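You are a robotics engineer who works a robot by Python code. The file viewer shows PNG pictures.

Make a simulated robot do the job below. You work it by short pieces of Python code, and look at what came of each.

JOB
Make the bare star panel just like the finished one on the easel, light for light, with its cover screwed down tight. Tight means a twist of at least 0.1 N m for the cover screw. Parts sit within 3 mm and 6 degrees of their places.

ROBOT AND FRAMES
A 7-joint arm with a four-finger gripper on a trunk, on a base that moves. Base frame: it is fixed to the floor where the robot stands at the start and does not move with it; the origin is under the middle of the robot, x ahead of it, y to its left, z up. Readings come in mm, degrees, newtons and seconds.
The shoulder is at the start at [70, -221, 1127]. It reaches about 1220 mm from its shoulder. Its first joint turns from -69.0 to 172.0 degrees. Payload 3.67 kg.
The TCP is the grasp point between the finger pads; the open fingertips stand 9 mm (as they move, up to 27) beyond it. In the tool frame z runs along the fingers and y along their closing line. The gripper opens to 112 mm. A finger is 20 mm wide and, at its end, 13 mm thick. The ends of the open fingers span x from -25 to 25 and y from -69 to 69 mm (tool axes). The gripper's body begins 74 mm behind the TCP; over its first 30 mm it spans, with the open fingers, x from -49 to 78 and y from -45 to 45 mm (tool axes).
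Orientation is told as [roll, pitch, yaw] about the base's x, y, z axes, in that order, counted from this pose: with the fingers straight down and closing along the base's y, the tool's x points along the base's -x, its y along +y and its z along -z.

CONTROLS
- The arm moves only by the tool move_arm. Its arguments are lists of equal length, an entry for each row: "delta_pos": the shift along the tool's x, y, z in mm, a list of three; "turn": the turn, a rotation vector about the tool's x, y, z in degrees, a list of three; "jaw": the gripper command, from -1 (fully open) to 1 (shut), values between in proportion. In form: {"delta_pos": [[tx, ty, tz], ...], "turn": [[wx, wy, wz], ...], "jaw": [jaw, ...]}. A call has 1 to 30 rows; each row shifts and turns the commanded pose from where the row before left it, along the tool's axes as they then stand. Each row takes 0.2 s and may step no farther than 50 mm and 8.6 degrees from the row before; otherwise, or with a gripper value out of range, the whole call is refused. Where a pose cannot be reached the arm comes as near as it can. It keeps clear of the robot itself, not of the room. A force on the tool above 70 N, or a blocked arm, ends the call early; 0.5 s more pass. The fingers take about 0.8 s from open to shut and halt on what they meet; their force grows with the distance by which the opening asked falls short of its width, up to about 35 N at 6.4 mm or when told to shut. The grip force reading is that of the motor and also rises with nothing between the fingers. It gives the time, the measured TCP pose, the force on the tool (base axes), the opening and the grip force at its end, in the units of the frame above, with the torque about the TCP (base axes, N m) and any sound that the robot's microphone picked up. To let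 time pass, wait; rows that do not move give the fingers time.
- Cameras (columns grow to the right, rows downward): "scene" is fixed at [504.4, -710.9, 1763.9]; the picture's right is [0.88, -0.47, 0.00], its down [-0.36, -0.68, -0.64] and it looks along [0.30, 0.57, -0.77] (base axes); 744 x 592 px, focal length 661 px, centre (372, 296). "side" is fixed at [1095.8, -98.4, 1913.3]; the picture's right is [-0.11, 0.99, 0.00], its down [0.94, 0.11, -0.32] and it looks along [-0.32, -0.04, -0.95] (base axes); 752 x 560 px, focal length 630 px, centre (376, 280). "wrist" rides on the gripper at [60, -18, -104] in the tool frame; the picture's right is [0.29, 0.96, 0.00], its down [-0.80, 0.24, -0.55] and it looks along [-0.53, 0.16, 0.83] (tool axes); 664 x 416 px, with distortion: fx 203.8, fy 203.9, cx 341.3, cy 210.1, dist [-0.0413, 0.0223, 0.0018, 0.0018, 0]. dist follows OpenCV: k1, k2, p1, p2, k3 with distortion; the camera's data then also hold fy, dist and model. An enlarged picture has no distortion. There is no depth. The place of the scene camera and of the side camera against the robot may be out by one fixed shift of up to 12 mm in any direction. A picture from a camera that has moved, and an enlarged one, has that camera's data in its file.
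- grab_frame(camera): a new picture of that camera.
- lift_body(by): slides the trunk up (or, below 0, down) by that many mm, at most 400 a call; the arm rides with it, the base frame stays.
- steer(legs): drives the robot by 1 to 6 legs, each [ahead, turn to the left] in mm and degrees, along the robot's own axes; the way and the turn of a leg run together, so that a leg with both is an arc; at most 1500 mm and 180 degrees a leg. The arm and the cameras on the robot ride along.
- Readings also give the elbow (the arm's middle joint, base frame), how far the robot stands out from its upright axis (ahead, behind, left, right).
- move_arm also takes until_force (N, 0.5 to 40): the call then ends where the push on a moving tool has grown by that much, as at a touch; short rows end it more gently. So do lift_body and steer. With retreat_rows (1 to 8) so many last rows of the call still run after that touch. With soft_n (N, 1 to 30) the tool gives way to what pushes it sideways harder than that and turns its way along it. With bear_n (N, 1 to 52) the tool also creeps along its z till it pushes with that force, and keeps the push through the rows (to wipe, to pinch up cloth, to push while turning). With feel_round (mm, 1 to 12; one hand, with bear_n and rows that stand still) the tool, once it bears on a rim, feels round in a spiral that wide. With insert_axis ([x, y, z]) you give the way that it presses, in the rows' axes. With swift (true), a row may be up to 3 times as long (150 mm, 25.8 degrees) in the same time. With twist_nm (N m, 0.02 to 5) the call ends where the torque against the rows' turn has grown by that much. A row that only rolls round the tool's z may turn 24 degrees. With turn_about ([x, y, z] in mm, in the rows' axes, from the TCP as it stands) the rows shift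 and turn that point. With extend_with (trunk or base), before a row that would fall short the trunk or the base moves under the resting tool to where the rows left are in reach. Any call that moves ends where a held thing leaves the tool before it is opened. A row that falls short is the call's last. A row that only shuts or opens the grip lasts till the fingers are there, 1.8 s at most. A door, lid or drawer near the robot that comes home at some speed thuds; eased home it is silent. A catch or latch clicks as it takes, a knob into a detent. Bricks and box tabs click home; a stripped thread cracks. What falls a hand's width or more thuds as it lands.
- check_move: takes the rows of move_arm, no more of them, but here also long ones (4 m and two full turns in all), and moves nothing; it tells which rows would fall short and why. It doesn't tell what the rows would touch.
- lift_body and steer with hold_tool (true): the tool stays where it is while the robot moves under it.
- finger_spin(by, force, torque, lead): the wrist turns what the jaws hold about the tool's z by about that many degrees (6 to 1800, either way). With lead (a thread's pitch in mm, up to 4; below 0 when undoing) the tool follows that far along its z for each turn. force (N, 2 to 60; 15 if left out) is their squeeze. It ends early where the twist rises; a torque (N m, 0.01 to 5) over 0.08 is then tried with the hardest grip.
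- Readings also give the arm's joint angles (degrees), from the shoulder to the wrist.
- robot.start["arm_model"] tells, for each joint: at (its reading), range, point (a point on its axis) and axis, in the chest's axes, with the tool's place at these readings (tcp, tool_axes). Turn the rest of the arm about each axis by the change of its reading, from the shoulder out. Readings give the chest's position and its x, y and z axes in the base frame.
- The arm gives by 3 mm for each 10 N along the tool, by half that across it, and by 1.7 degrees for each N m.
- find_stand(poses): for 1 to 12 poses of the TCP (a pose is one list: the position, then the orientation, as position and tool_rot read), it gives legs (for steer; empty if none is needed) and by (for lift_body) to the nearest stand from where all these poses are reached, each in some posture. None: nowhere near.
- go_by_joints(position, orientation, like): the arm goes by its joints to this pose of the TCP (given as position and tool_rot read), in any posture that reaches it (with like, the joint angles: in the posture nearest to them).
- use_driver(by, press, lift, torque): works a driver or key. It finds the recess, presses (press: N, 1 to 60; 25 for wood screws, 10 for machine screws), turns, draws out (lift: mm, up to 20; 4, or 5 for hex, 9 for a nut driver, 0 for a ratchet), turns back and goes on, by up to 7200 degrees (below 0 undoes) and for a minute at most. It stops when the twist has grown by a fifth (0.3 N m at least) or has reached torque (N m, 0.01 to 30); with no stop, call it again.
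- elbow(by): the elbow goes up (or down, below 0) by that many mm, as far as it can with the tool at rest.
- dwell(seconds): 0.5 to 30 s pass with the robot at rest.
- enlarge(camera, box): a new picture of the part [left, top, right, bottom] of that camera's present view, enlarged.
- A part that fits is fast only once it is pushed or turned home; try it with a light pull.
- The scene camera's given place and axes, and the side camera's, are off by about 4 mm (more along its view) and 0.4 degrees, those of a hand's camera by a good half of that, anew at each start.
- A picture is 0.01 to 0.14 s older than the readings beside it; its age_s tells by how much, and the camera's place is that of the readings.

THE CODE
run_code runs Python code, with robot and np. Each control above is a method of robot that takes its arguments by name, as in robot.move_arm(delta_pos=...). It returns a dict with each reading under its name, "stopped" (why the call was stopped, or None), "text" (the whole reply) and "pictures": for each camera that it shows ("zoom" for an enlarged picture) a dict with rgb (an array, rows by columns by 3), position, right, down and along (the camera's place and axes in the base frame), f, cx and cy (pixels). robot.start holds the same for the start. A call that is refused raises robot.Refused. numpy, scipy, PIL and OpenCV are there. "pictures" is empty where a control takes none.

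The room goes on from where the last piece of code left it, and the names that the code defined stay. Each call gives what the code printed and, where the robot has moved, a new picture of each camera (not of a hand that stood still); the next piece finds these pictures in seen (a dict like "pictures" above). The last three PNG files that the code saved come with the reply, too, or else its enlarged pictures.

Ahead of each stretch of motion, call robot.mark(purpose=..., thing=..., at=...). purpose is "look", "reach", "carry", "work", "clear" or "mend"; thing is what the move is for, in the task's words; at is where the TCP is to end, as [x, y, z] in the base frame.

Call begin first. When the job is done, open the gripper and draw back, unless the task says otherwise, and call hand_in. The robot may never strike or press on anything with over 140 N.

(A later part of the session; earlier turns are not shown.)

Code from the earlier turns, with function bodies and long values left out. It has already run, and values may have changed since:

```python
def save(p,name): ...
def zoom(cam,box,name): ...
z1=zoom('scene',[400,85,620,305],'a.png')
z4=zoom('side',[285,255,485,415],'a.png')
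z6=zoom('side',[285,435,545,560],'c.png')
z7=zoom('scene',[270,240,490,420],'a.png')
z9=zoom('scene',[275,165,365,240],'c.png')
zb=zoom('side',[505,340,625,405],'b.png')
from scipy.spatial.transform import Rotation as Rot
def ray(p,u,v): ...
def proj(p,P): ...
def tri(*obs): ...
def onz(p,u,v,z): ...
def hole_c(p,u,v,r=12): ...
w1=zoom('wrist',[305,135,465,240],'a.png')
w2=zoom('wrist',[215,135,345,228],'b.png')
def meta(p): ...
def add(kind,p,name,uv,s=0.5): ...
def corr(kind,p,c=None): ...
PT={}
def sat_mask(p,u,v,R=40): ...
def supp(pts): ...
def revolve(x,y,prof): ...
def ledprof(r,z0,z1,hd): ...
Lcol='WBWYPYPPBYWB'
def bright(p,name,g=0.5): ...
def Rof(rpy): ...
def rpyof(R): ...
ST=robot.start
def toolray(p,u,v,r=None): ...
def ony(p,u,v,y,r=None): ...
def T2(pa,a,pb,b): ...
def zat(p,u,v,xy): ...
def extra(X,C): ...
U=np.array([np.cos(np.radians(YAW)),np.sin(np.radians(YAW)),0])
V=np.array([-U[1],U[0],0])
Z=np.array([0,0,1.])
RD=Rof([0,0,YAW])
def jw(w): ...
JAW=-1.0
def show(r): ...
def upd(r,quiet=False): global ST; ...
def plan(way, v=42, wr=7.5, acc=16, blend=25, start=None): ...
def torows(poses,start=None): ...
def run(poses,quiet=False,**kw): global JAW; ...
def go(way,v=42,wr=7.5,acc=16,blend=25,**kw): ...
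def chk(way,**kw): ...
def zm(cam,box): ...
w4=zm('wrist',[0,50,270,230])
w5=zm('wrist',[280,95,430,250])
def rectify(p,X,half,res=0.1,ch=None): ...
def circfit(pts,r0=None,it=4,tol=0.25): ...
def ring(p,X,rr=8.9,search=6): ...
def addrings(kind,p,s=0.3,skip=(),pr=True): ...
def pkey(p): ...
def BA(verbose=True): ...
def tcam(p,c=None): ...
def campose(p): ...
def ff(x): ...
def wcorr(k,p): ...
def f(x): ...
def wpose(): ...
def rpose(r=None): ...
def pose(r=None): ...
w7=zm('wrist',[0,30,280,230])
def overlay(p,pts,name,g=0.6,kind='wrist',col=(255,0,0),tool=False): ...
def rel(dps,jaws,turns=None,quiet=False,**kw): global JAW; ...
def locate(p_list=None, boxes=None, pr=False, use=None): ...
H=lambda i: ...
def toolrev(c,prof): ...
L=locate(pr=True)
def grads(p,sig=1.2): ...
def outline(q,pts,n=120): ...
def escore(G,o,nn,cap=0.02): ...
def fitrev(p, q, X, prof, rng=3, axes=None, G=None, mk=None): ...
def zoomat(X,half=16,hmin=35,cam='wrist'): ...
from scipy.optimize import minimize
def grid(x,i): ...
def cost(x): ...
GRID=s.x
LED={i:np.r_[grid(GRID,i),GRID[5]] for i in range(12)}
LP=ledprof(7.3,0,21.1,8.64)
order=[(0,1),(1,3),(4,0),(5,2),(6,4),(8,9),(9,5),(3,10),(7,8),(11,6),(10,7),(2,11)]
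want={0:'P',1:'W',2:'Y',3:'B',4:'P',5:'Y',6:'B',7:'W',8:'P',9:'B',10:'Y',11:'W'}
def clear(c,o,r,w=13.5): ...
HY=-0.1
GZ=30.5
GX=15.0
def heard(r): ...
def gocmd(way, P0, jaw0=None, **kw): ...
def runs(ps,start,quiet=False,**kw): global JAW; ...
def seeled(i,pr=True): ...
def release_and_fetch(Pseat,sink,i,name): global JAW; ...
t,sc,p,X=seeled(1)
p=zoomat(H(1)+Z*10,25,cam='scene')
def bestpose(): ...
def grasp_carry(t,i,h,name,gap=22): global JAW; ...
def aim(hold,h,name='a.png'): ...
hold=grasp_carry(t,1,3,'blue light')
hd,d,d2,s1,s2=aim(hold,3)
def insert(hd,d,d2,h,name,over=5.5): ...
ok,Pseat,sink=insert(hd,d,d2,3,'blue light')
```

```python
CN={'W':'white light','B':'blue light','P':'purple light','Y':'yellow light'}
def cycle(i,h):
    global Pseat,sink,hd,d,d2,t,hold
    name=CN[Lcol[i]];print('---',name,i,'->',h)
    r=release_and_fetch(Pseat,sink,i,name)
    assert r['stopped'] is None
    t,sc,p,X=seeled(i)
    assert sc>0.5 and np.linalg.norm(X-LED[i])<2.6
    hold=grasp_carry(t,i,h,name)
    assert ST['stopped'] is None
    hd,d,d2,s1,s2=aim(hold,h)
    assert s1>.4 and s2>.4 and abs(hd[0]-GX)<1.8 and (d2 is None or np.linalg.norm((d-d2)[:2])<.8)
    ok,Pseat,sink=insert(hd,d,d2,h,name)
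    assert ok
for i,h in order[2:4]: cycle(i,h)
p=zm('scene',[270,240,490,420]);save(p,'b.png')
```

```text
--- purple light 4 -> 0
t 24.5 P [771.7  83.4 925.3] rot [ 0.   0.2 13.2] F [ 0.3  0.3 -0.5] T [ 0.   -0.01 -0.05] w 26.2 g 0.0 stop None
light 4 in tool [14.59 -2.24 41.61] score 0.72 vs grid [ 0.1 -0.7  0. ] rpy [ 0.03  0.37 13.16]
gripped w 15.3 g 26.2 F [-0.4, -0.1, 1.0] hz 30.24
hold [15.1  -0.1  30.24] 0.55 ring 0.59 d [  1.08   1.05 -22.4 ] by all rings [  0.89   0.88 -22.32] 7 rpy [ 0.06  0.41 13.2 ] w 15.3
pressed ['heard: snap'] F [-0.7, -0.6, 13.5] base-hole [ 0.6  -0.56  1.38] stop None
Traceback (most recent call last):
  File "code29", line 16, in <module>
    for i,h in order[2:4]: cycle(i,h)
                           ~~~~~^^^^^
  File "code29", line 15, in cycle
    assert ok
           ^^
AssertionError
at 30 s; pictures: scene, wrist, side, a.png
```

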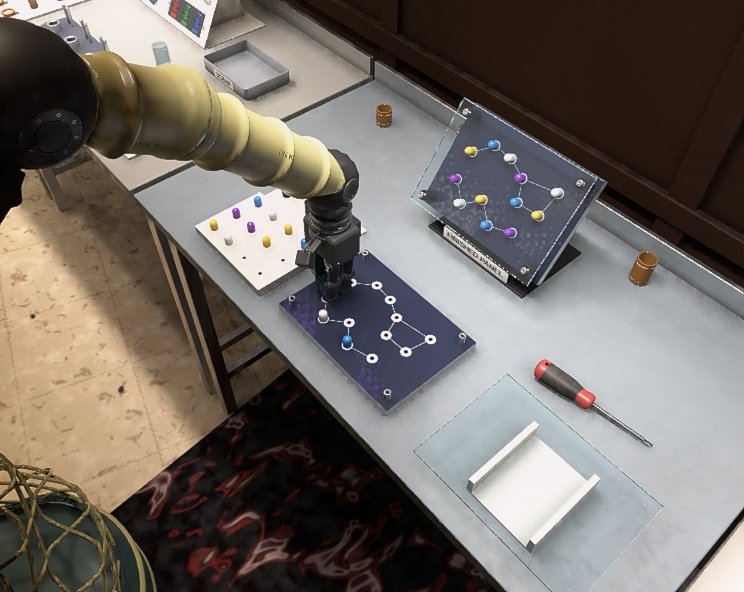

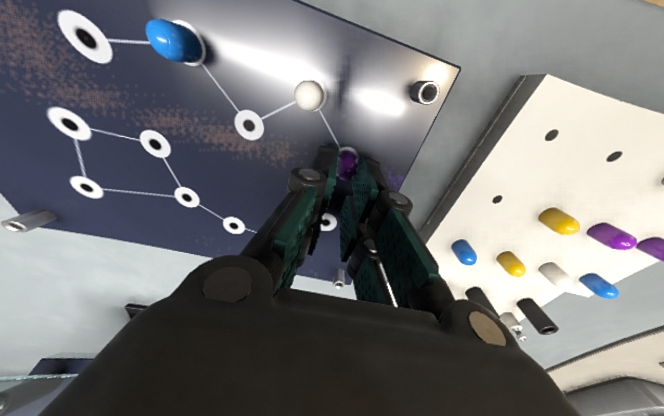

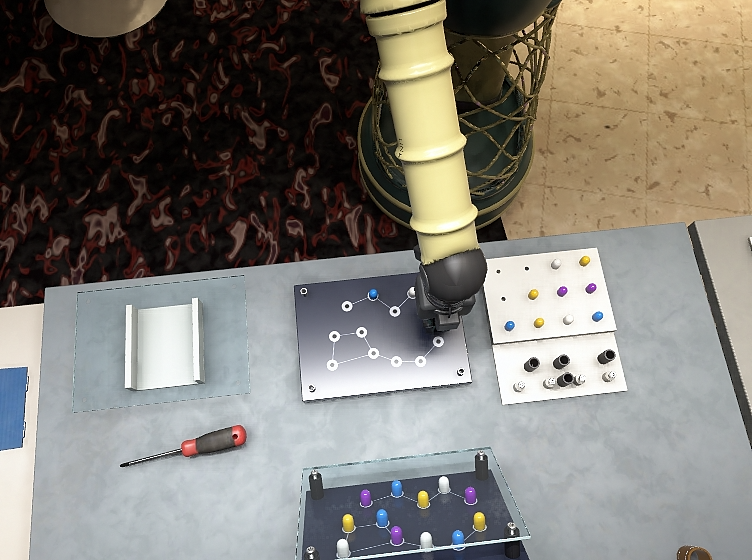

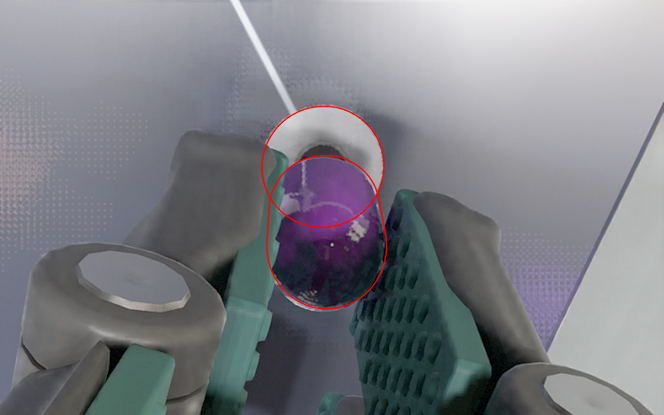

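```python
L=locate(pr=True);print(L[0]+L[1]@hd-H(0), pose()[0],rpose()[0])
p=zoomat(H(3)+Z*10,25,cam='scene');overlay(p,[revolve(*H(j)[:2],[(a,H(j)[2]+b) for a,b in LP]) for j in (1,3)],'b.png',kind='scene')
p=zoomat(H(0)+Z*10,25,cam='scene');overlay(p,[revolve(*H(j)[:2],[(a,H(j)[2]+b) for a,b in LP]) for j in (0,)],'a.png',kind='scene')
```

```text
rings [2, 4, 5, 7, 8, 9, 10, 11] nu [ 1.21 -0.43  0.36  0.04 -0.15 -0.02] rms 0.66 P [803.31 -35.13 911.53] [-0.05  0.5  13.17]
[0.09 0.06 1.01] [803.96 -35.79 912.11] [804.3 -35.4 912.4]
at 30 s; pictures: b.png, a.png
```

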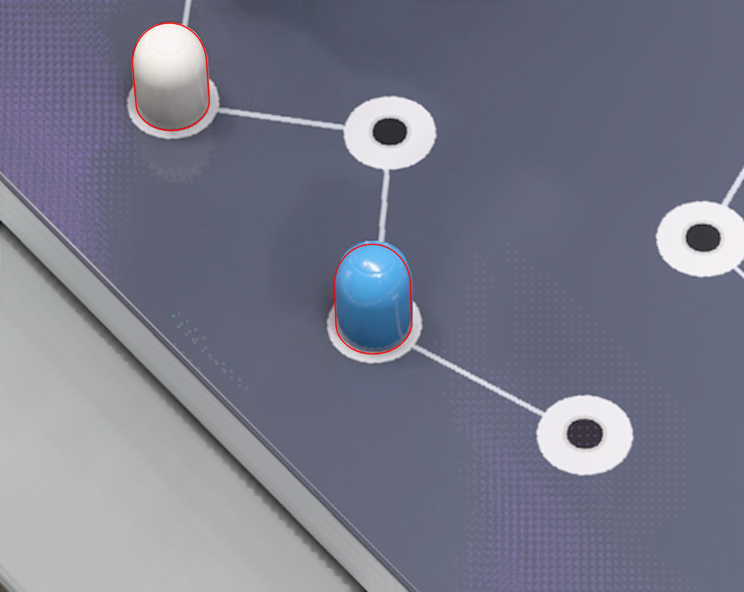

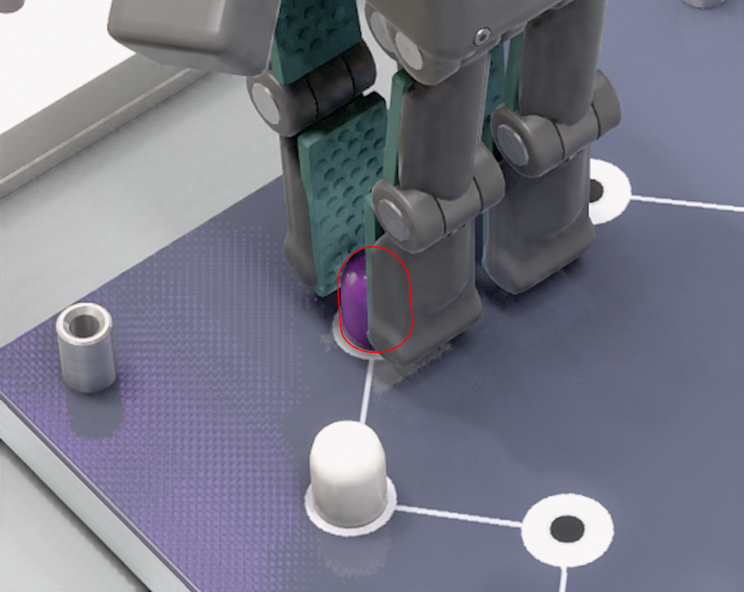

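```python
r=rel([[0,0,2]]*2,JAW,until_force=14);print(heard(r))
L=locate(pr=True);print(L[0]+L[1]@hd-H(0))
def height(h,cams=('scene','side'),pr=True):
    out=[]
    for cam in cams:
        p=zoomat(H(h)+Z*10,20,hmin=30,cam=cam);q=corr(cam,p)
        X,sc=fitrev(p,q,H(h),LP[3:],rng=3,axes=[[0,0,1]]);out.append((round(X[2]-H(h)[2],2),round(sc,2)))
    if pr: print('height',h,out)
    return out
height(1);height(3)
p=zoomat(H(0)+Z*10,25,cam='scene');overlay(p,[revolve(*H(j)[:2],[(a,H(j)[2]+b) for a,b in LP]) for j in (0,)],'a.png',kind='scene')
p=zoomat(H(3)+Z*10,25);overlay(p,[revolve(*H(j)[:2],[(a,H(j)[2]+b) for a,b in LP]) for j in (3,)],'b.png')
p=zoomat(H(1)+Z*10,25);overlay(p,[revolve(*H(j)[:2],[(a,H(j)[2]+b) for a,b in LP]) for j in (1,)],'c.png')
```

```text
t 30.5 P [804.3 -35.4 912.3] rot [ 0.   0.5 13.1] F [-0.8 -1.2 22.4] T [-0.13  0.32  0.02] w 15.3 g 27.2 stop None
[]
rings [2, 4, 5, 7, 8, 9, 10, 11] nu [ 1.22 -0.54  0.38  0.02 -0.16 -0.03] rms 0.7 P [803.31 -35.1  911.45] [-0.1   0.58 13.16]
[0.05 0.05 0.96]
height 1 [(np.float64(0.05), np.float64(0.75)), (np.float64(-0.65), np.float64(0.5))]
height 3 [(np.float64(0.95), np.float64(0.67)), (np.float64(-2.2), np.float64(0.64))]
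at 31 s; pictures: scene, wrist, side, a.png, b.png, c.png
```

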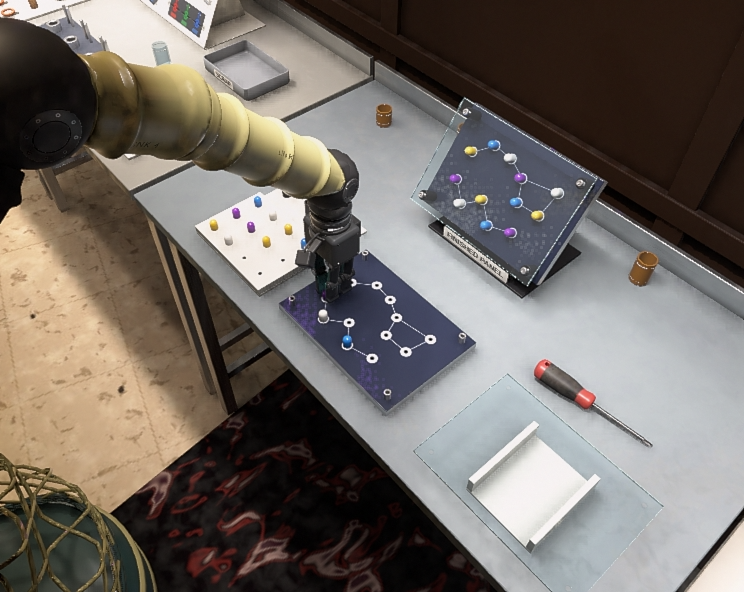

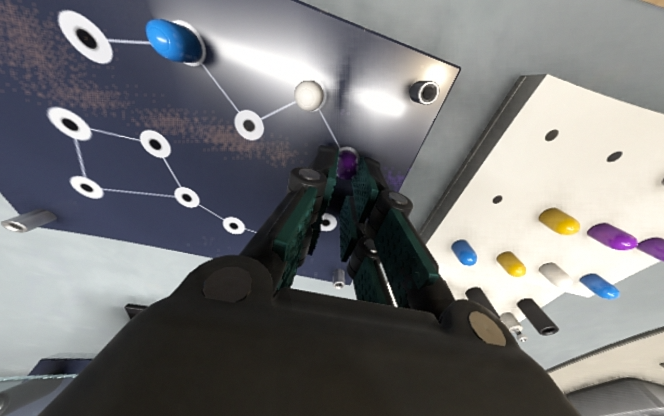

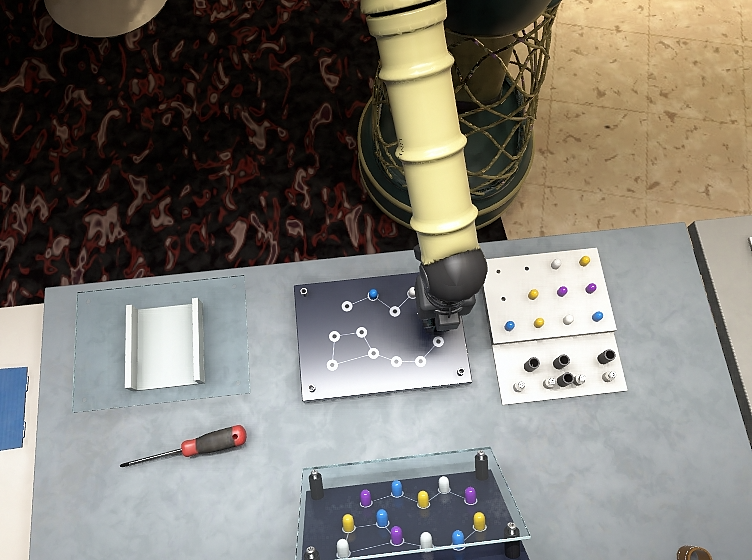

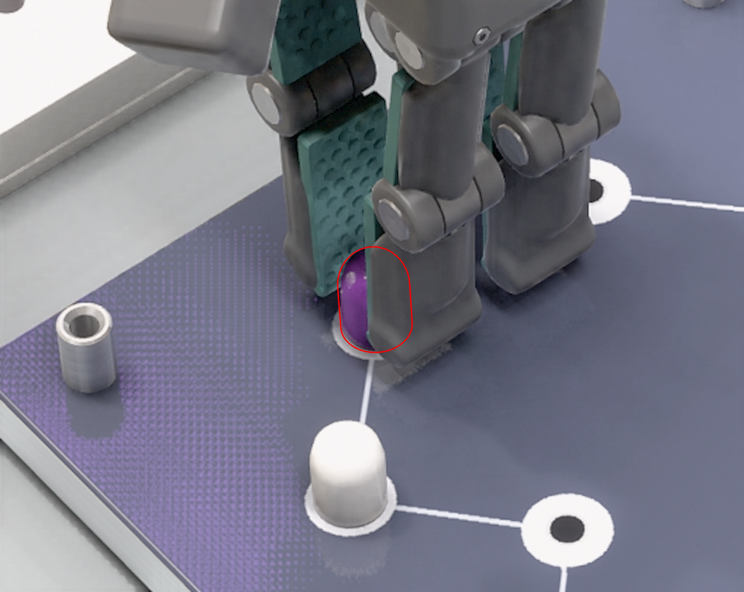

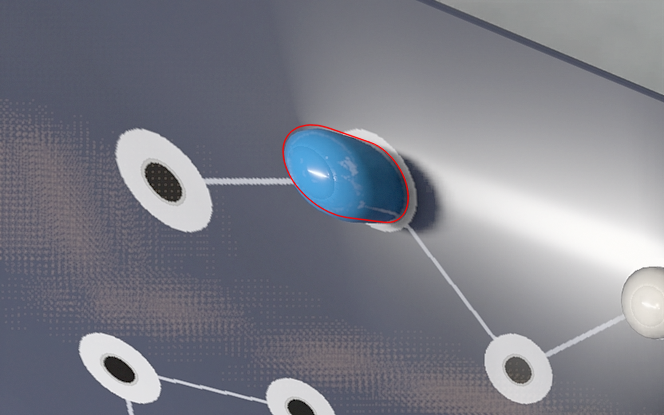

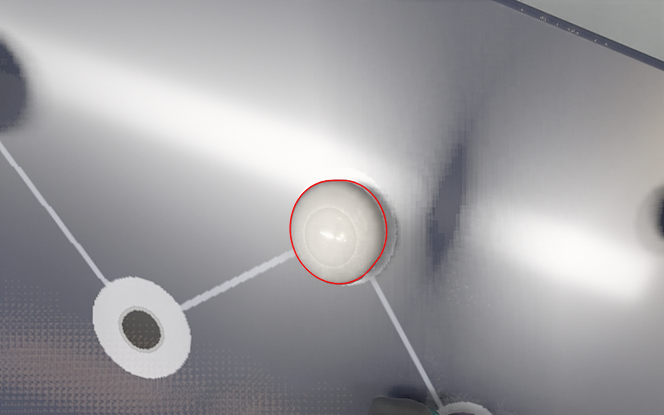

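```python
def fitseat(X0,prof,cams=('scene','side','wrist'),half=20,pr=True,label=''):
    VG=[]
    for cam in cams:
        p=zoomat(X0+Z*prof[-1][1]/2,half,hmin=35 if cam=='wrist' else 25,cam=cam);VG.append((grads(p,1.5),wcorr(cam,p)))
    a=revolve(0,0,prof)
    def mk(x): return X0+x[:3]+Rot.from_rotvec(np.radians([x[3],x[4],0])).apply(a)
    cost=lambda x:-np.mean([escore(G,*outline(q,mk(x))) for G,q in VG])+.002*(x[:2]**2).sum()
    best=None
    for x0 in (np.zeros(5),np.array([0,0,1,0,0.]),np.array([0,0,0,-1.5,1.5]),np.array([0,0,0,1.5,-1.5])):
        s=minimize(cost,x0,method='Nelder-Mead',options=dict(initial_simplex=np.vstack([x0,x0+np.diag([.3,.3,.5,1,1])]),maxfev=300,xatol=.03,fatol=1e-4))
        if best is None or s.fun<best.fun: best=s
    if pr: print(label,'dx dy dz tiltx tilty',best.x,round(-best.fun,2))
    return best.x
fitseat(H(3),LP,label='h3');fitseat(H(1),LP,label='h1')
```

```text
h3 dx dy dz tiltx tilty [ 0.31  0.34  0.15 -0.8   0.72] 0.76
h1 dx dy dz tiltx tilty [ 0.02 -0.07 -0.26  0.22 -0.24] 0.64
at 31 s; pictures: 214_zoom.png, 216_zoom.png, 218_zoom.png
```

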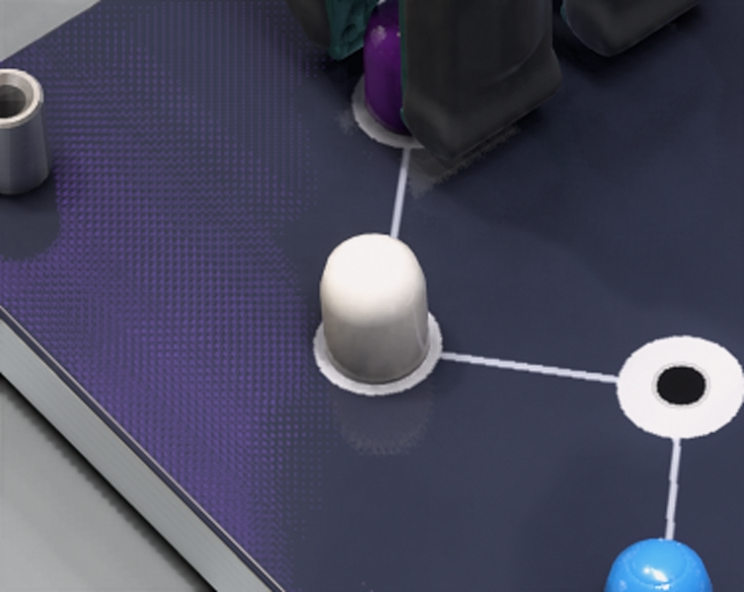

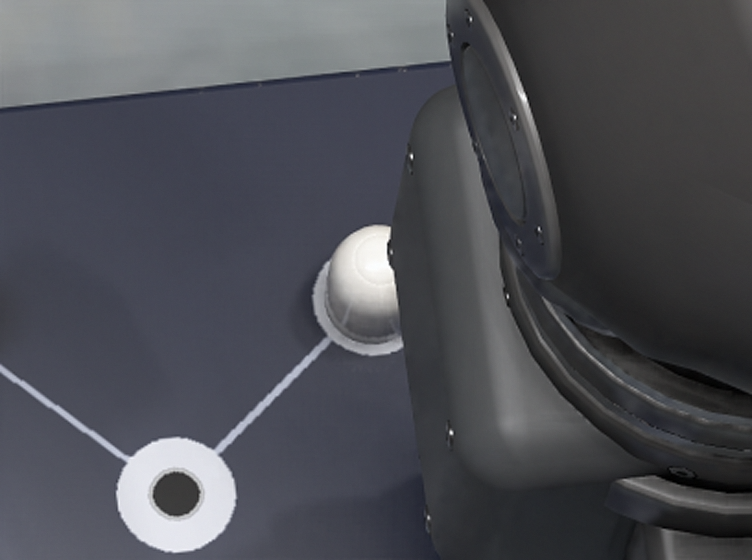

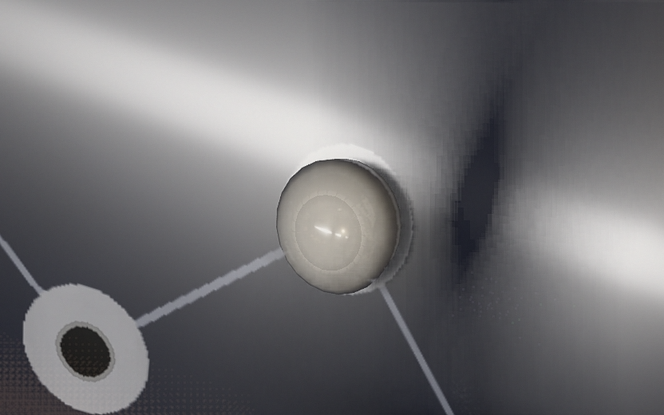

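```python
def insert(hd,d,d2,h,name,over=6.0):
    dd=d if d2 is None else (d+d2)/2
    P,R=pose();tot=-dd[2]+over
    st=np.array([5,5,4,3.5,3,3,2.5,2]);st=st/st.sum()*tot
    dl=RD.T@np.r_[dd[:2],0]
    dps=[np.array([0,0,s])+(dl*[.7,.3][i] if i<2 else 0) for i,s in enumerate(st)]
    robot.mark(purpose='work',thing=name,at=(H(h)-RD@hd).tolist())
    r=rel(dps,JAW,until_force=22,quiet=True)
    Pb,R=bestpose();e=Pb+R@hd-H(h)
    print('pressed',heard(r),'F',r['wrist_force'],'base-hole',e,'stop',r['stopped'])
    ok=any('snap' in x for x in heard(r)) and e[2]<2.2
    Pseat=H(h)-R@hd;Pseat[2]=Pb[2]
    return ok,Pseat,float(np.clip(r['wrist_force'][2]*.44,0,10))
Pseat=L[0];sink=9.8
for i,h in order[3:6]: cycle(i,h)
p=zm('scene',[270,240,490,420]);save(p,'b.png')
```

```text
--- yellow light 5 -> 2
t 33.7 P [760.2 130.4 926.5] rot [-0.1  0.3 13.1] F [ 0.6 -0.2  0.2] T [ 0.01  0.01 -0.01] w 25.5 g 0.1 stop None
light 5 in tool [14.63 -0.45 41.28] score 0.76 vs grid [ 0.3 -0.5  0. ] rpy [-0.06  0.37 13.25]
gripped w 15.0 g 29.2 F [1.2, -0.2, 0.3] hz 29.62
hold [15.85 -0.1  29.62] 0.56 ring 0.58 d [  0.53   0.38 -21.33] by all rings [  0.56   0.52 -21.75] 4 rpy [-0.09  0.32 13.18] w 15.0
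pressed ['heard: snap'] F [0.0, -0.3, 11.7] base-hole [-0.15 -0.15  0.22] stop None
--- purple light 6 -> 4
t 43.3 P [749.7 179.2 925.8] rot [ 0.   0.2 12.9] F [-1.1  0.8 -0.1] T [ 0.   -0.03 -0.02] w 25.6 g 0.1 stop None
light 6 in tool [14.11 -0.38 41.92] score 0.74 vs grid [ 0.6  -0.75  0.  ] rpy [-0.05  0.2  13.15]
gripped w 15.0 g 25.5 F [0.7, 0.1, 1.5] hz 30.59
hold [14.35 -0.1  30.59] 0.62 ring 0.63 d [ -0.16   0.56 -21.71] by all rings None None rpy [ 0.02  0.33 13.14] w 15.0
pressed ['heard: snap'] F [0.2, -4.0, 13.3] base-hole [ 0.55  0.57 -0.85] stop None
--- blue light 8 -> 9
t 53.7 P [820.9  93.7 926.7] rot [-0.1  0.1 13.1] F [0.2 0.3 0. ] T [0.04 0.04 0.01] w 25.6 g 0.0 stop None
light 8 in tool [14.59 -0.65 42.07] score 0.75 vs grid [0.75 0.2  0.  ] rpy [-0.09  0.12 13.34]
gripped w 14.9 g 23.4 F [0.0, 0.1, 1.7] hz 30.85
hold [15.15 -0.1  30.85] 0.59 ring 0.53 d [  1.04  -1.11 -21.12] by all rings [  1.19  -0.86 -22.15] 3 rpy [-0.03  0.22 13.17] w 14.9
pressed ['heard: snap'] F [-0.7, 0.4, 10.5] base-hole [-0.06 -0.42  0.29] stop None
at 60 s; pictures: scene, wrist, side, a.png, b.png
```

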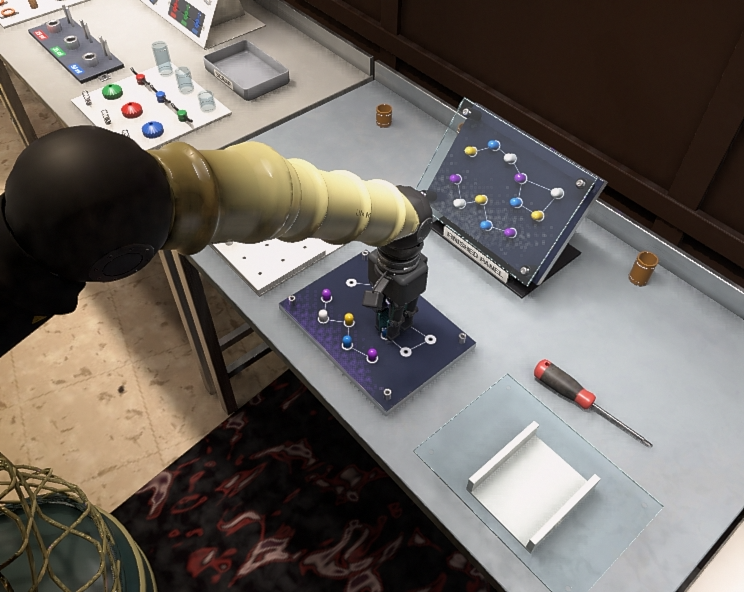

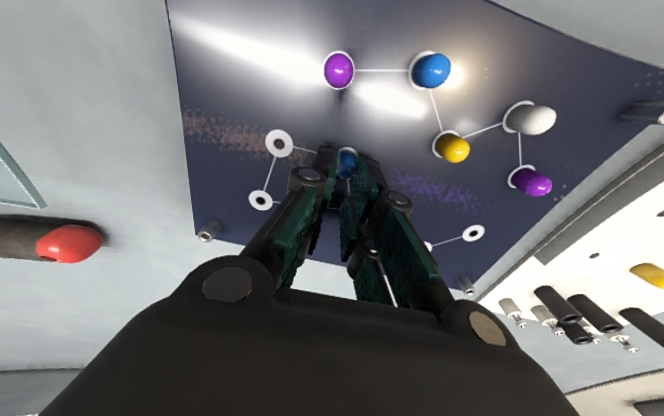

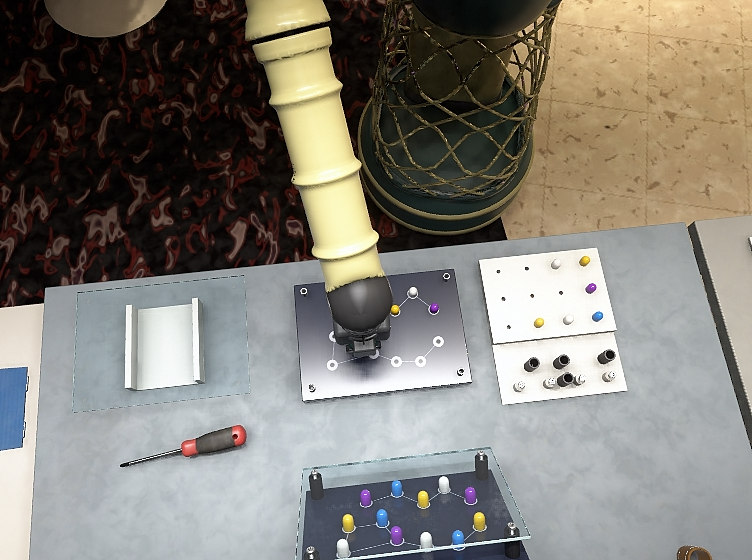

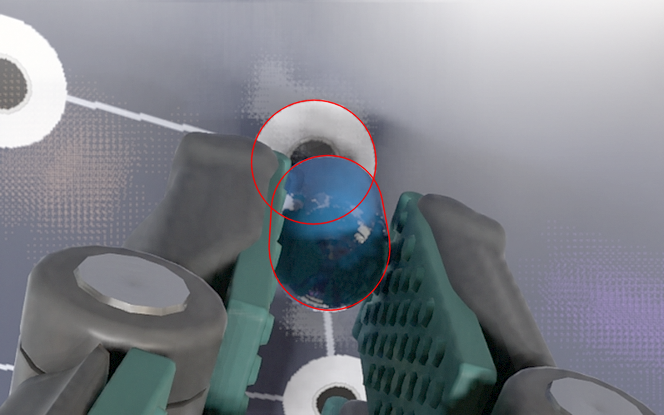

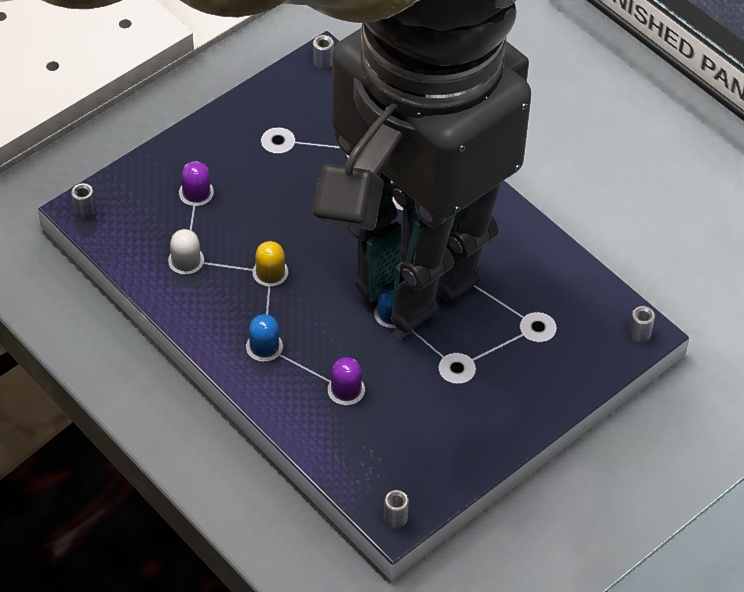

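```python
for a,b in [((594,233),(105,303)),((52,296),(417,541)),((710,493),(249,35))]:
    X=T2(z6,a,z1,b);print(X,X[0]@U,X[0]@V)
print('p2',PT['p2']@U,PT['p2']@V,'p3',PT['p3']@U,PT['p3']@V)
for i,h in order[6:9]: cycle(i,h)
p=zm('scene',[270,240,490,420]);save(p,'b.png')
```

```text
(array([1009.21,   59.3 ,  943.41]), [np.float64(0.2765342621085853), np.float64(0.2765342621084686)]) 996.6792999425967 -169.24402991356408
(array([1071.94, -213.16,  940.62]), [np.float64(0.12499866665254855), np.float64(0.12499866665299655)]) 996.513303988591 -448.831274847662
(array([1121.18,   85.26, 1105.01]), [np.float64(0.308541060068473), np.float64(0.3085410600686318)]) 1111.6277238230066 -169.13862876006024
p2 871.2319867568986 -186.98351459552697 p3 871.2869140752376 -430.74560076144314
--- yellow light 9 -> 5
t 63.5 P [808.5 141.8 923.9] rot [-0.1  0.4 13.2] F [ 0.2 -0.6  0.2] T [0.01 0.   0.01] w 25.6 g 0.0 stop None
light 9 in tool [13.39 -0.96 40.78] score 0.74 vs grid [ 0.65 -0.1   0.  ] rpy [-0.09  0.36 13.14]
gripped w 15.2 g 30.4 F [0.2, 0.9, 1.9] hz 30.7
hold [15.05 -0.1  30.7 ] 0.54 ring 0.68 d [ -0.28   2.33 -19.96] by all rings [ -0.19   2.56 -20.65] 4 rpy [-0.18  0.4  13.15] w 15.2
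pressed ['heard: snap'] F [-1.0, -1.6, 9.4] base-hole [-0.09 -0.73  0.64] stop None
--- yellow light 3 -> 10
t 73.0 P [688.3 216.7 925.9] rot [ 0.   0.4 13.2] F [-0.2  0.   0.1] T [ 0.    0.01 -0.02] w 26.0 g 0.1 stop None
light 3 in tool [14.01 -0.14 41.59] score 0.79 vs grid [ 0.05 -0.2   0.  ] rpy [-0.08  0.34 13.27]
gripped w 15.5 g 27.0 F [0.3, -0.2, -0.1] hz 29.8
hold [15.75 -0.1  29.8 ] 0.65 ring 0.64 d [ -0.84  -0.11 -20.83] by all rings [ -0.76   0.21 -21.3 ] 2 rpy [-0.04  0.4  13.22] w 15.5
pressed ['heard: snap'] F [3.3, -1.8, 10.2] base-hole [ 0.7  -0.11  0.2 ] stop None
--- purple light 7 -> 8
t 84.5 P [737.1 227.5 924.6] rot [-0.3  0.3 13.1] F [0.1 0.7 0. ] T [-0.01 -0.03  0.  ] w 25.9 g 0.0 stop None
light 7 in tool [13.15  0.04 40.88] score 0.79 vs grid [-0.45  0.05  0.  ] rpy [-0.33  0.25 13.24]
gripped w 15.2 g 24.2 F [-1.0, 0.3, 0.1] hz 31.43
hold [15.15 -0.1  31.43] 0.59 ring 0.59 d [ -0.83  -0.77 -21.06] by all rings [ -0.65  -0.51 -21.91] 2 rpy [ 0.02  0.01 13.21] w 15.2
pressed ['heard: snap'] F [0.5, -0.3, 6.6] base-hole [ 0.53 -0.17 -0.7 ] stop None
at 91 s; pictures: scene, wrist, side, a.png, b.png
```

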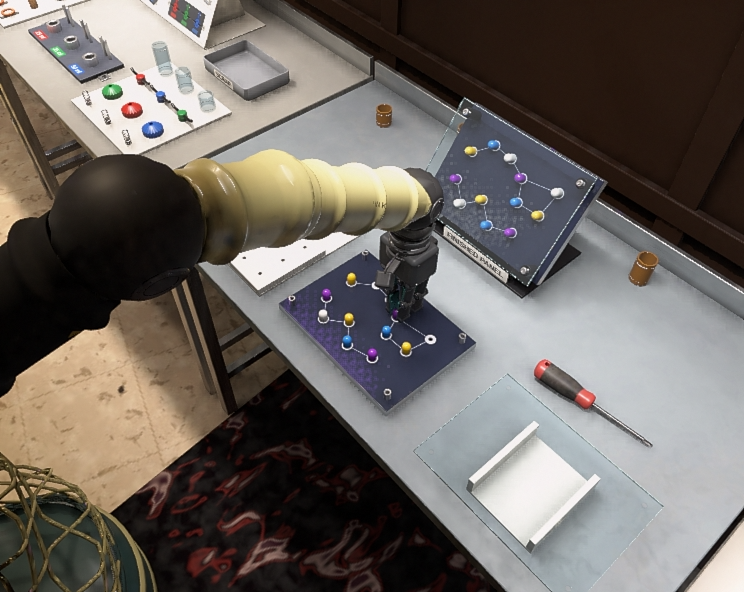

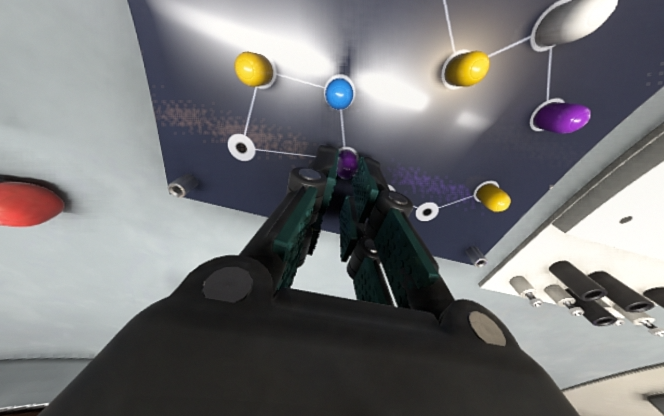

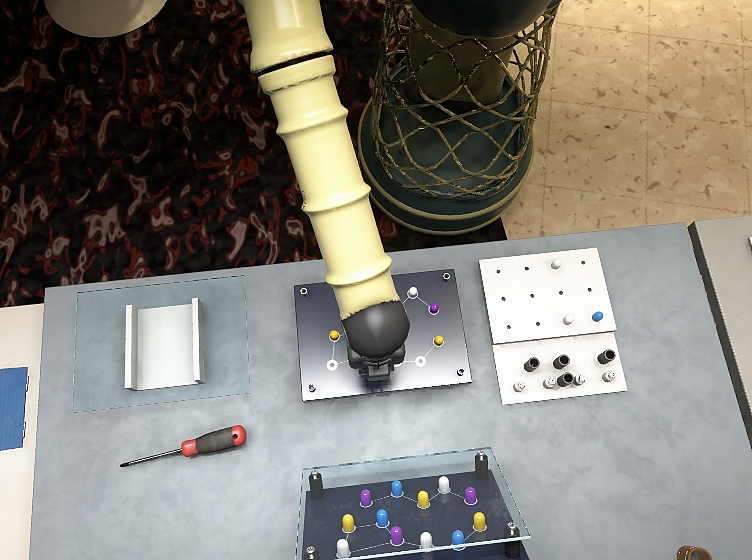

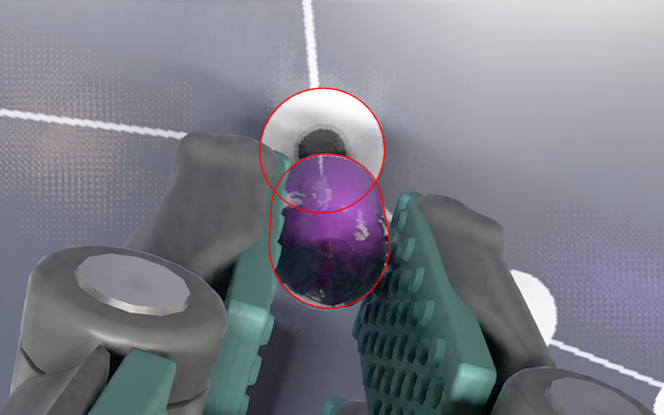

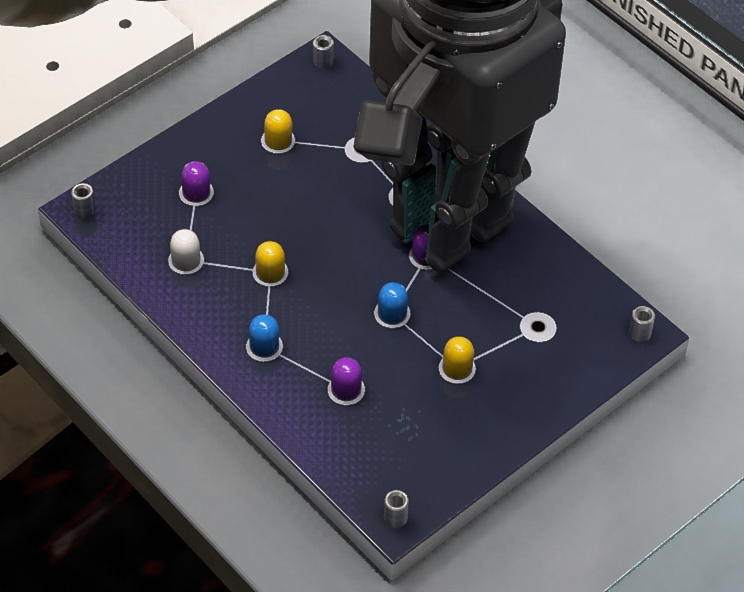

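```python
for i,h in order[9:12]: cycle(i,h)
p=zm('scene',[270,240,490,420]);save(p,'b.png')
```

```text
--- blue light 11 -> 6
t 95.1 P [787.9 238.3 924.6] rot [ 0.   0.3 13.1] F [-0.7  0.2  0.5] T [-0.02  0.02  0.03] w 25.8 g 0.0 stop None
light 11 in tool [15.49  0.1  39.11] score 0.78 vs grid [ 1.4 -1.6  0. ] rpy [-0.    0.23 13.31]
gripped w 15.3 g 28.2 F [0.0, -0.4, 0.1] hz 30.57
hold [14.95 -0.1  30.57] 0.55 ring 0.52 d [  1.64  -1.04 -23.35] by all rings [  1.77  -0.98 -23.8 ] 2 rpy [-0.05  0.24 13.29] w 15.3
pressed ['heard: snap'] F [0.2, -0.8, 17.5] base-hole [ 0.53 -0.18  1.13] stop None
--- white light 10 -> 7
t 105.7 P [798.2 190.  925.1] rot [ 0.1  0.  13.4] F [0.3 0.1 0.4] T [ 0.01  0.01 -0.02] w 25.6 g 0.2 stop None
light 10 in tool [14.32  0.2  40.66] score 0.76 vs grid [-0.2  0.5  0. ] rpy [ 0.11  0.21 13.26]
gripped w 15.2 g 27.2 F [0.0, -0.4, 0.0] hz 31.64
hold [14.4  -0.1  31.64] 0.55 ring 0.6 d [ -1.12   0.01 -21.97] by all rings None None rpy [ 0.19  0.23 13.27] w 15.2
pressed ['heard: snap'] F [4.8, -0.3, 11.1] base-hole [-0.52  0.81 -1.26] stop None
--- white light 2 -> 11
t 115.9 P [698.4 166.6 927.5] rot [ 0.   0.1 13.2] F [0.2 0.1 1.1] T [-0.01  0.   -0.02] w 26.3 g 0.1 stop None
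light 2 in tool [12.5   0.22 44.13] score 0.71 vs grid [-0.05  0.9   0.  ] rpy [ 0.11  0.11 13.3 ]
gripped w 15.2 g 29.9 F [0.0, -0.6, -0.1] hz 30.45
hold [15.2  -0.1  30.45] 0.59 ring 0.61 d [ -1.53   0.18 -20.82] by all rings None None rpy [ 0.06  0.13 13.29] w 15.2
pressed ['heard: snap'] F [-0.9, -1.0, 11.6] base-hole [ 0.18 -0.54 -0.52] stop None
at 123 s; pictures: scene, wrist, side, a.png, b.png
```

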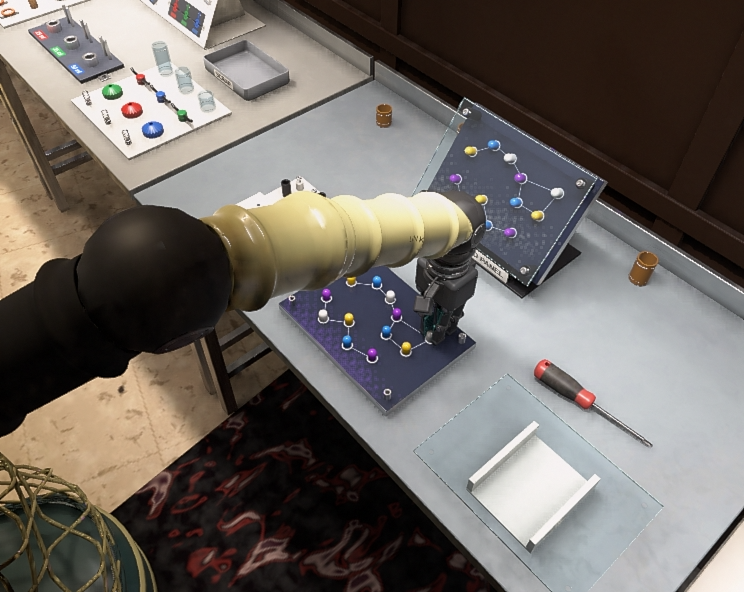

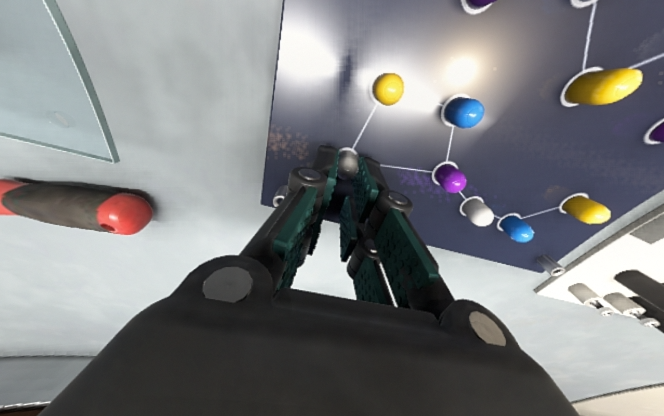

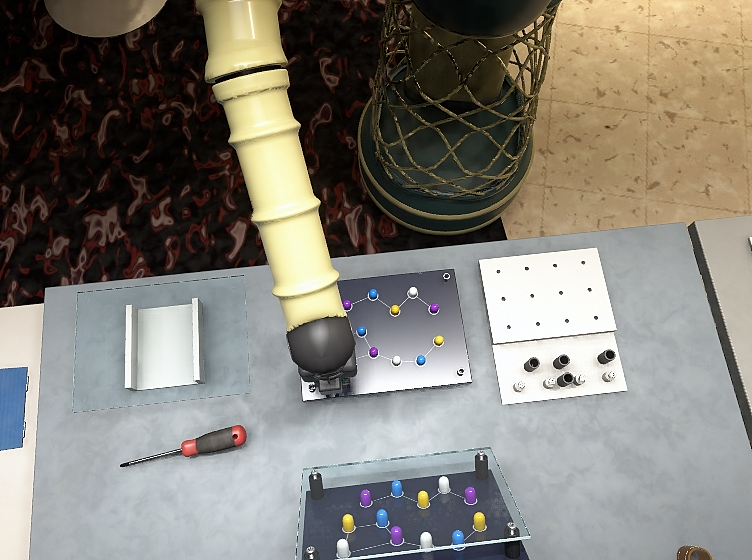

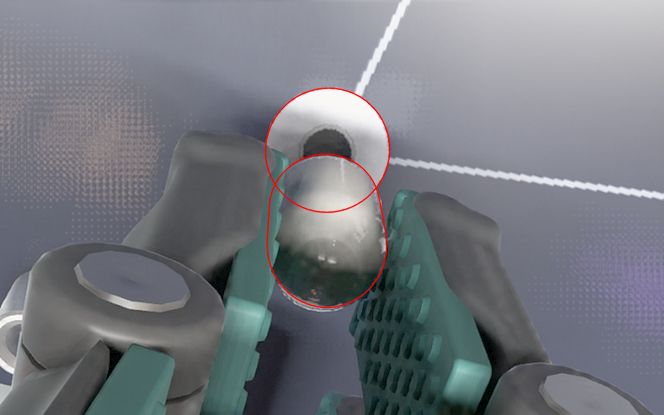

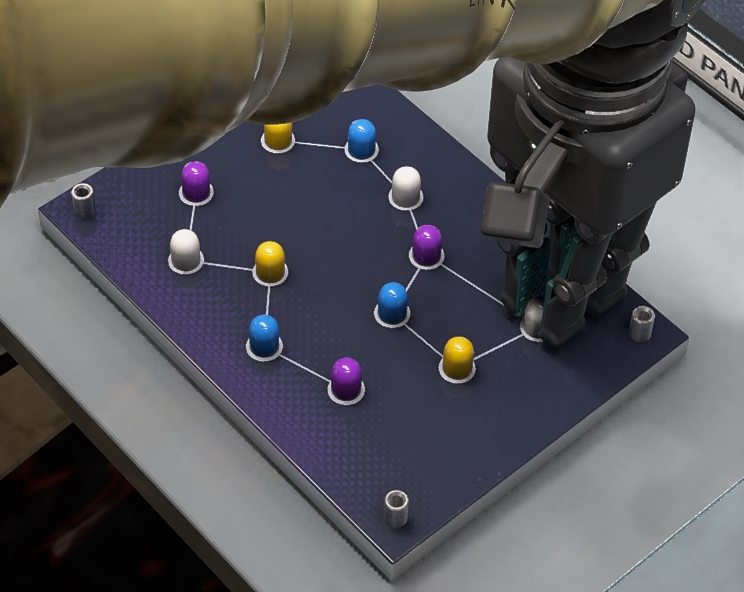

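```python
ZP=H(0)[2]
def fitmulti(views,mk,x0,st,maxfev=400):
    VG=[(grads(p),wcorr(k,p)) for k,p in views]
    def cost(x):
        return -np.mean([escore(G,*outline(q,pts)) for G,q in VG for pts in mk(x)])
    x0=np.array(x0,float)
    s=minimize(cost,x0,method='Nelder-Mead',options=dict(initial_simplex=np.vstack([x0,x0+np.diag(st)]),maxfev=maxfev,xatol=.02,fatol=1e-4))
    return s.x,-s.fun
x,sc=fitmulti([('wrist',w4),('wrist',w5),('wrist',w7),('wrist',w2),('scene',z7),('side',z4)],lambda x:[revolve(x[0],x[1],[(x[2],ZP),(x[2],x[3])]),revolve(x[0],x[1],[(x[2],x[3])])],[*PT['p0'][:2],5.6,896.3],[.4,.4,.2,.4]);print('p0',x,sc,PT['p0'])
overlay(w7,[revolve(x[0],x[1],[(x[2],ZP),(x[2],x[3])]),revolve(x[0],x[1],[(x[2],x[3])])],'a.png')
RP,ZT=x[2],x[3];POST={0:np.r_[x[:2],ZP]}
for j in (0,1,2,3):
    vs=[('scene',z7),('side',z4)]+([('wrist',w2)] if j in(0,2) else [])
    x,sc=fitmulti(vs,lambda x:[revolve(x[0],x[1],[(RP,ZP),(RP,ZT)]),revolve(x[0],x[1],[(RP,ZT)])],PT[f'p{j}'][:2],[.4,.4]);print(j,x,sc,PT[f'p{j}'],np.r_[x,0]@U,np.r_[x,0]@V)
    if j: POST[j]=np.r_[x,ZP]
SP={}
for j in range(4):
    x,sc=fitmulti([('scene',z9),('side',zb),('wrist',w1)],lambda x:[revolve(x[0],x[1],[(x[2],x[4]),(x[2],x[3]-.3),(x[2]-.3,x[3])])],[*PT[f'sp{j}'][:2],9.4,902.4,868.4],[.4,.4,.2,.4,.4]);print('sp',j,x,sc,np.r_[x[:2],0]@U,np.r_[x[:2],0]@V)
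    SP[j]=np.r_[x[:2],868.4]
overlay(zb,[revolve(*SP[j][:2],[(9.4,868.4),(9.4,902.4)]) for j in range(4)]+[revolve(*SP[0][:2],[(6,902.4)]),revolve(*SP[1][:2],[(7,902.4)])],'b.png',kind='side')
```

```text
p0 [731.47 -23.08   5.4  896.09] 0.8048550704034335 [731.13 -22.91 896.39]
0 [731.38 -23.09] 0.8002134782615995 [731.13 -22.91 896.39] 707.4432600416607 -187.02670933811962
1 [ 786.22 -260.79] 0.8183282992368518 [ 786.32 -260.57  896.41] 707.3990665153738 -430.96988936499906
2 [891.09  13.87] 0.7438477093083806 [890.96  13.79 896.39] 871.3712110101384 -186.93945471871714
3 [ 945.55 -223.64] 0.7565450107284678 [ 945.85 -223.71  896.4 ] 871.0116236814467 -430.6082167178151
sp 0 [865.1  129.14   9.41 902.01 868.69] 0.8897084632361655 871.9783578120607 -68.77409976714885
sp 1 [854.77 177.36   9.44 902.09 868.86] 0.8696449461243002 872.7632411910871 -19.46788208483467
sp 2 [883.73 184.37   9.25 902.56 868.85] 0.8163217576862837 902.5569381766983 -19.156061214632835
sp 3 [837.65 251.41   9.42 902.18 868.88] 0.894774993459588 872.7390635138973 56.53162357469296
at 123 s; pictures: a.png, b.png
```

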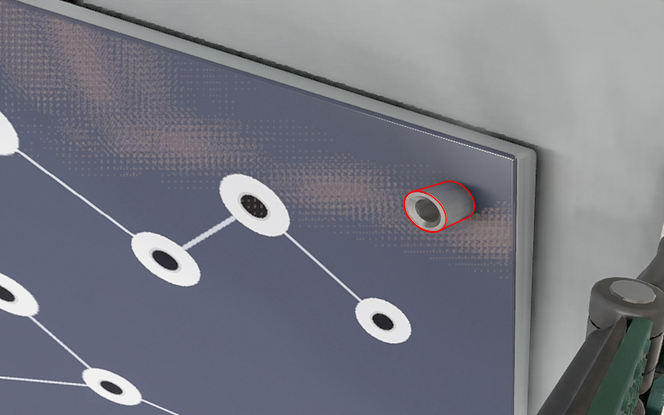

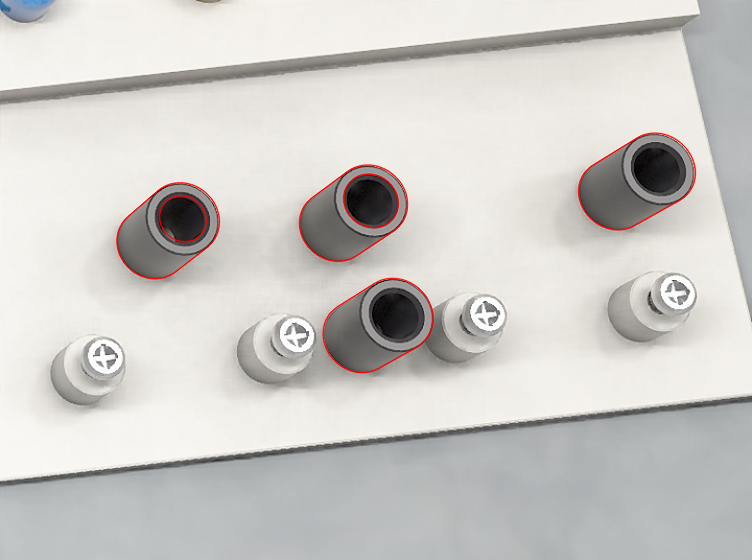

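```python
SPP=[(9.4,0),(9.4,33.3),(9.1,33.6)]
for j in SP: SP[j][2]=868.6
SX=-17.;SZ=46.5
def release_to(Pseat,sink,tgt,wrel,wnext,top,R0_=None,R1=None,wheld=13):
    global JAW
    R0_=RD if R0_ is None else R0_;R1=R0_ if R1 is None else R1
    P0=Pseat-Z*sink
    pre=[(P0+Z*sink*.7,R0_,jw(wheld)),(Pseat+Z*1,R0_,jw(wrel)),(Pseat+Z*2,R0_,jw(wrel))]
    JAW=jw(wrel)
    ps=plan([(np.r_[Pseat[:2],top],R0_,None),(np.r_[tgt[:2],top+5],R1,jw(wnext)),(tgt,R1,None)],start=(pre[-1][0],R0_),v=42,acc=12,blend=18)
    return runs(pre+ps,(P0,R0_))
def seesp(j,name='a.png',rng=3.5):
    p=zoomat(SP[j]+Z*17,24);q=corr('wrist',p);G=grads(p)
    P,R=campose(p);Pb=bestpose()[0];X0=SP[j]+Z*(P[2]-Pb[2])
    X,sc=fitrev(p,q,X0,SPP,rng=rng,G=G)
    t=R.T@(X-P)
    print('spacer',j,'in tool',t,'score',round(sc,2),'vs map',X-SP[j],'rpy',rpyof(R))
    overlay(p,[toolrev(t,SPP),toolrev(t,[(6.9,33.6)])],name,tool=True,g=.5)
    return t,sc
tgt=SP[0]-RD@np.array([SX,HY,SZ])+Z*15
robot.mark(purpose='reach',thing='spacer',at=(tgt-Z*15).tolist())
r=release_to(Pseat,sink,tgt,24,33,958)
t,sc=seesp(0)
p=zm('scene',[270,240,490,420]);save(p,'b.png')
```

```text
t 126.7 P [847.1 126.8 929. ] rot [-0.3  0.2 13. ] F [ 0.6 -0.2 -0.3] T [0.02 0.01 0.02] w 33.2 g 0.1 stop None
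spacer 0 in tool [-19.2   -1.4   59.84] score 0.78 vs map [ 0.3  -0.95  0.18] rpy [-0.29  0.14 13.06]
at 127 s; pictures: scene, wrist, side, a.png, b.png
```

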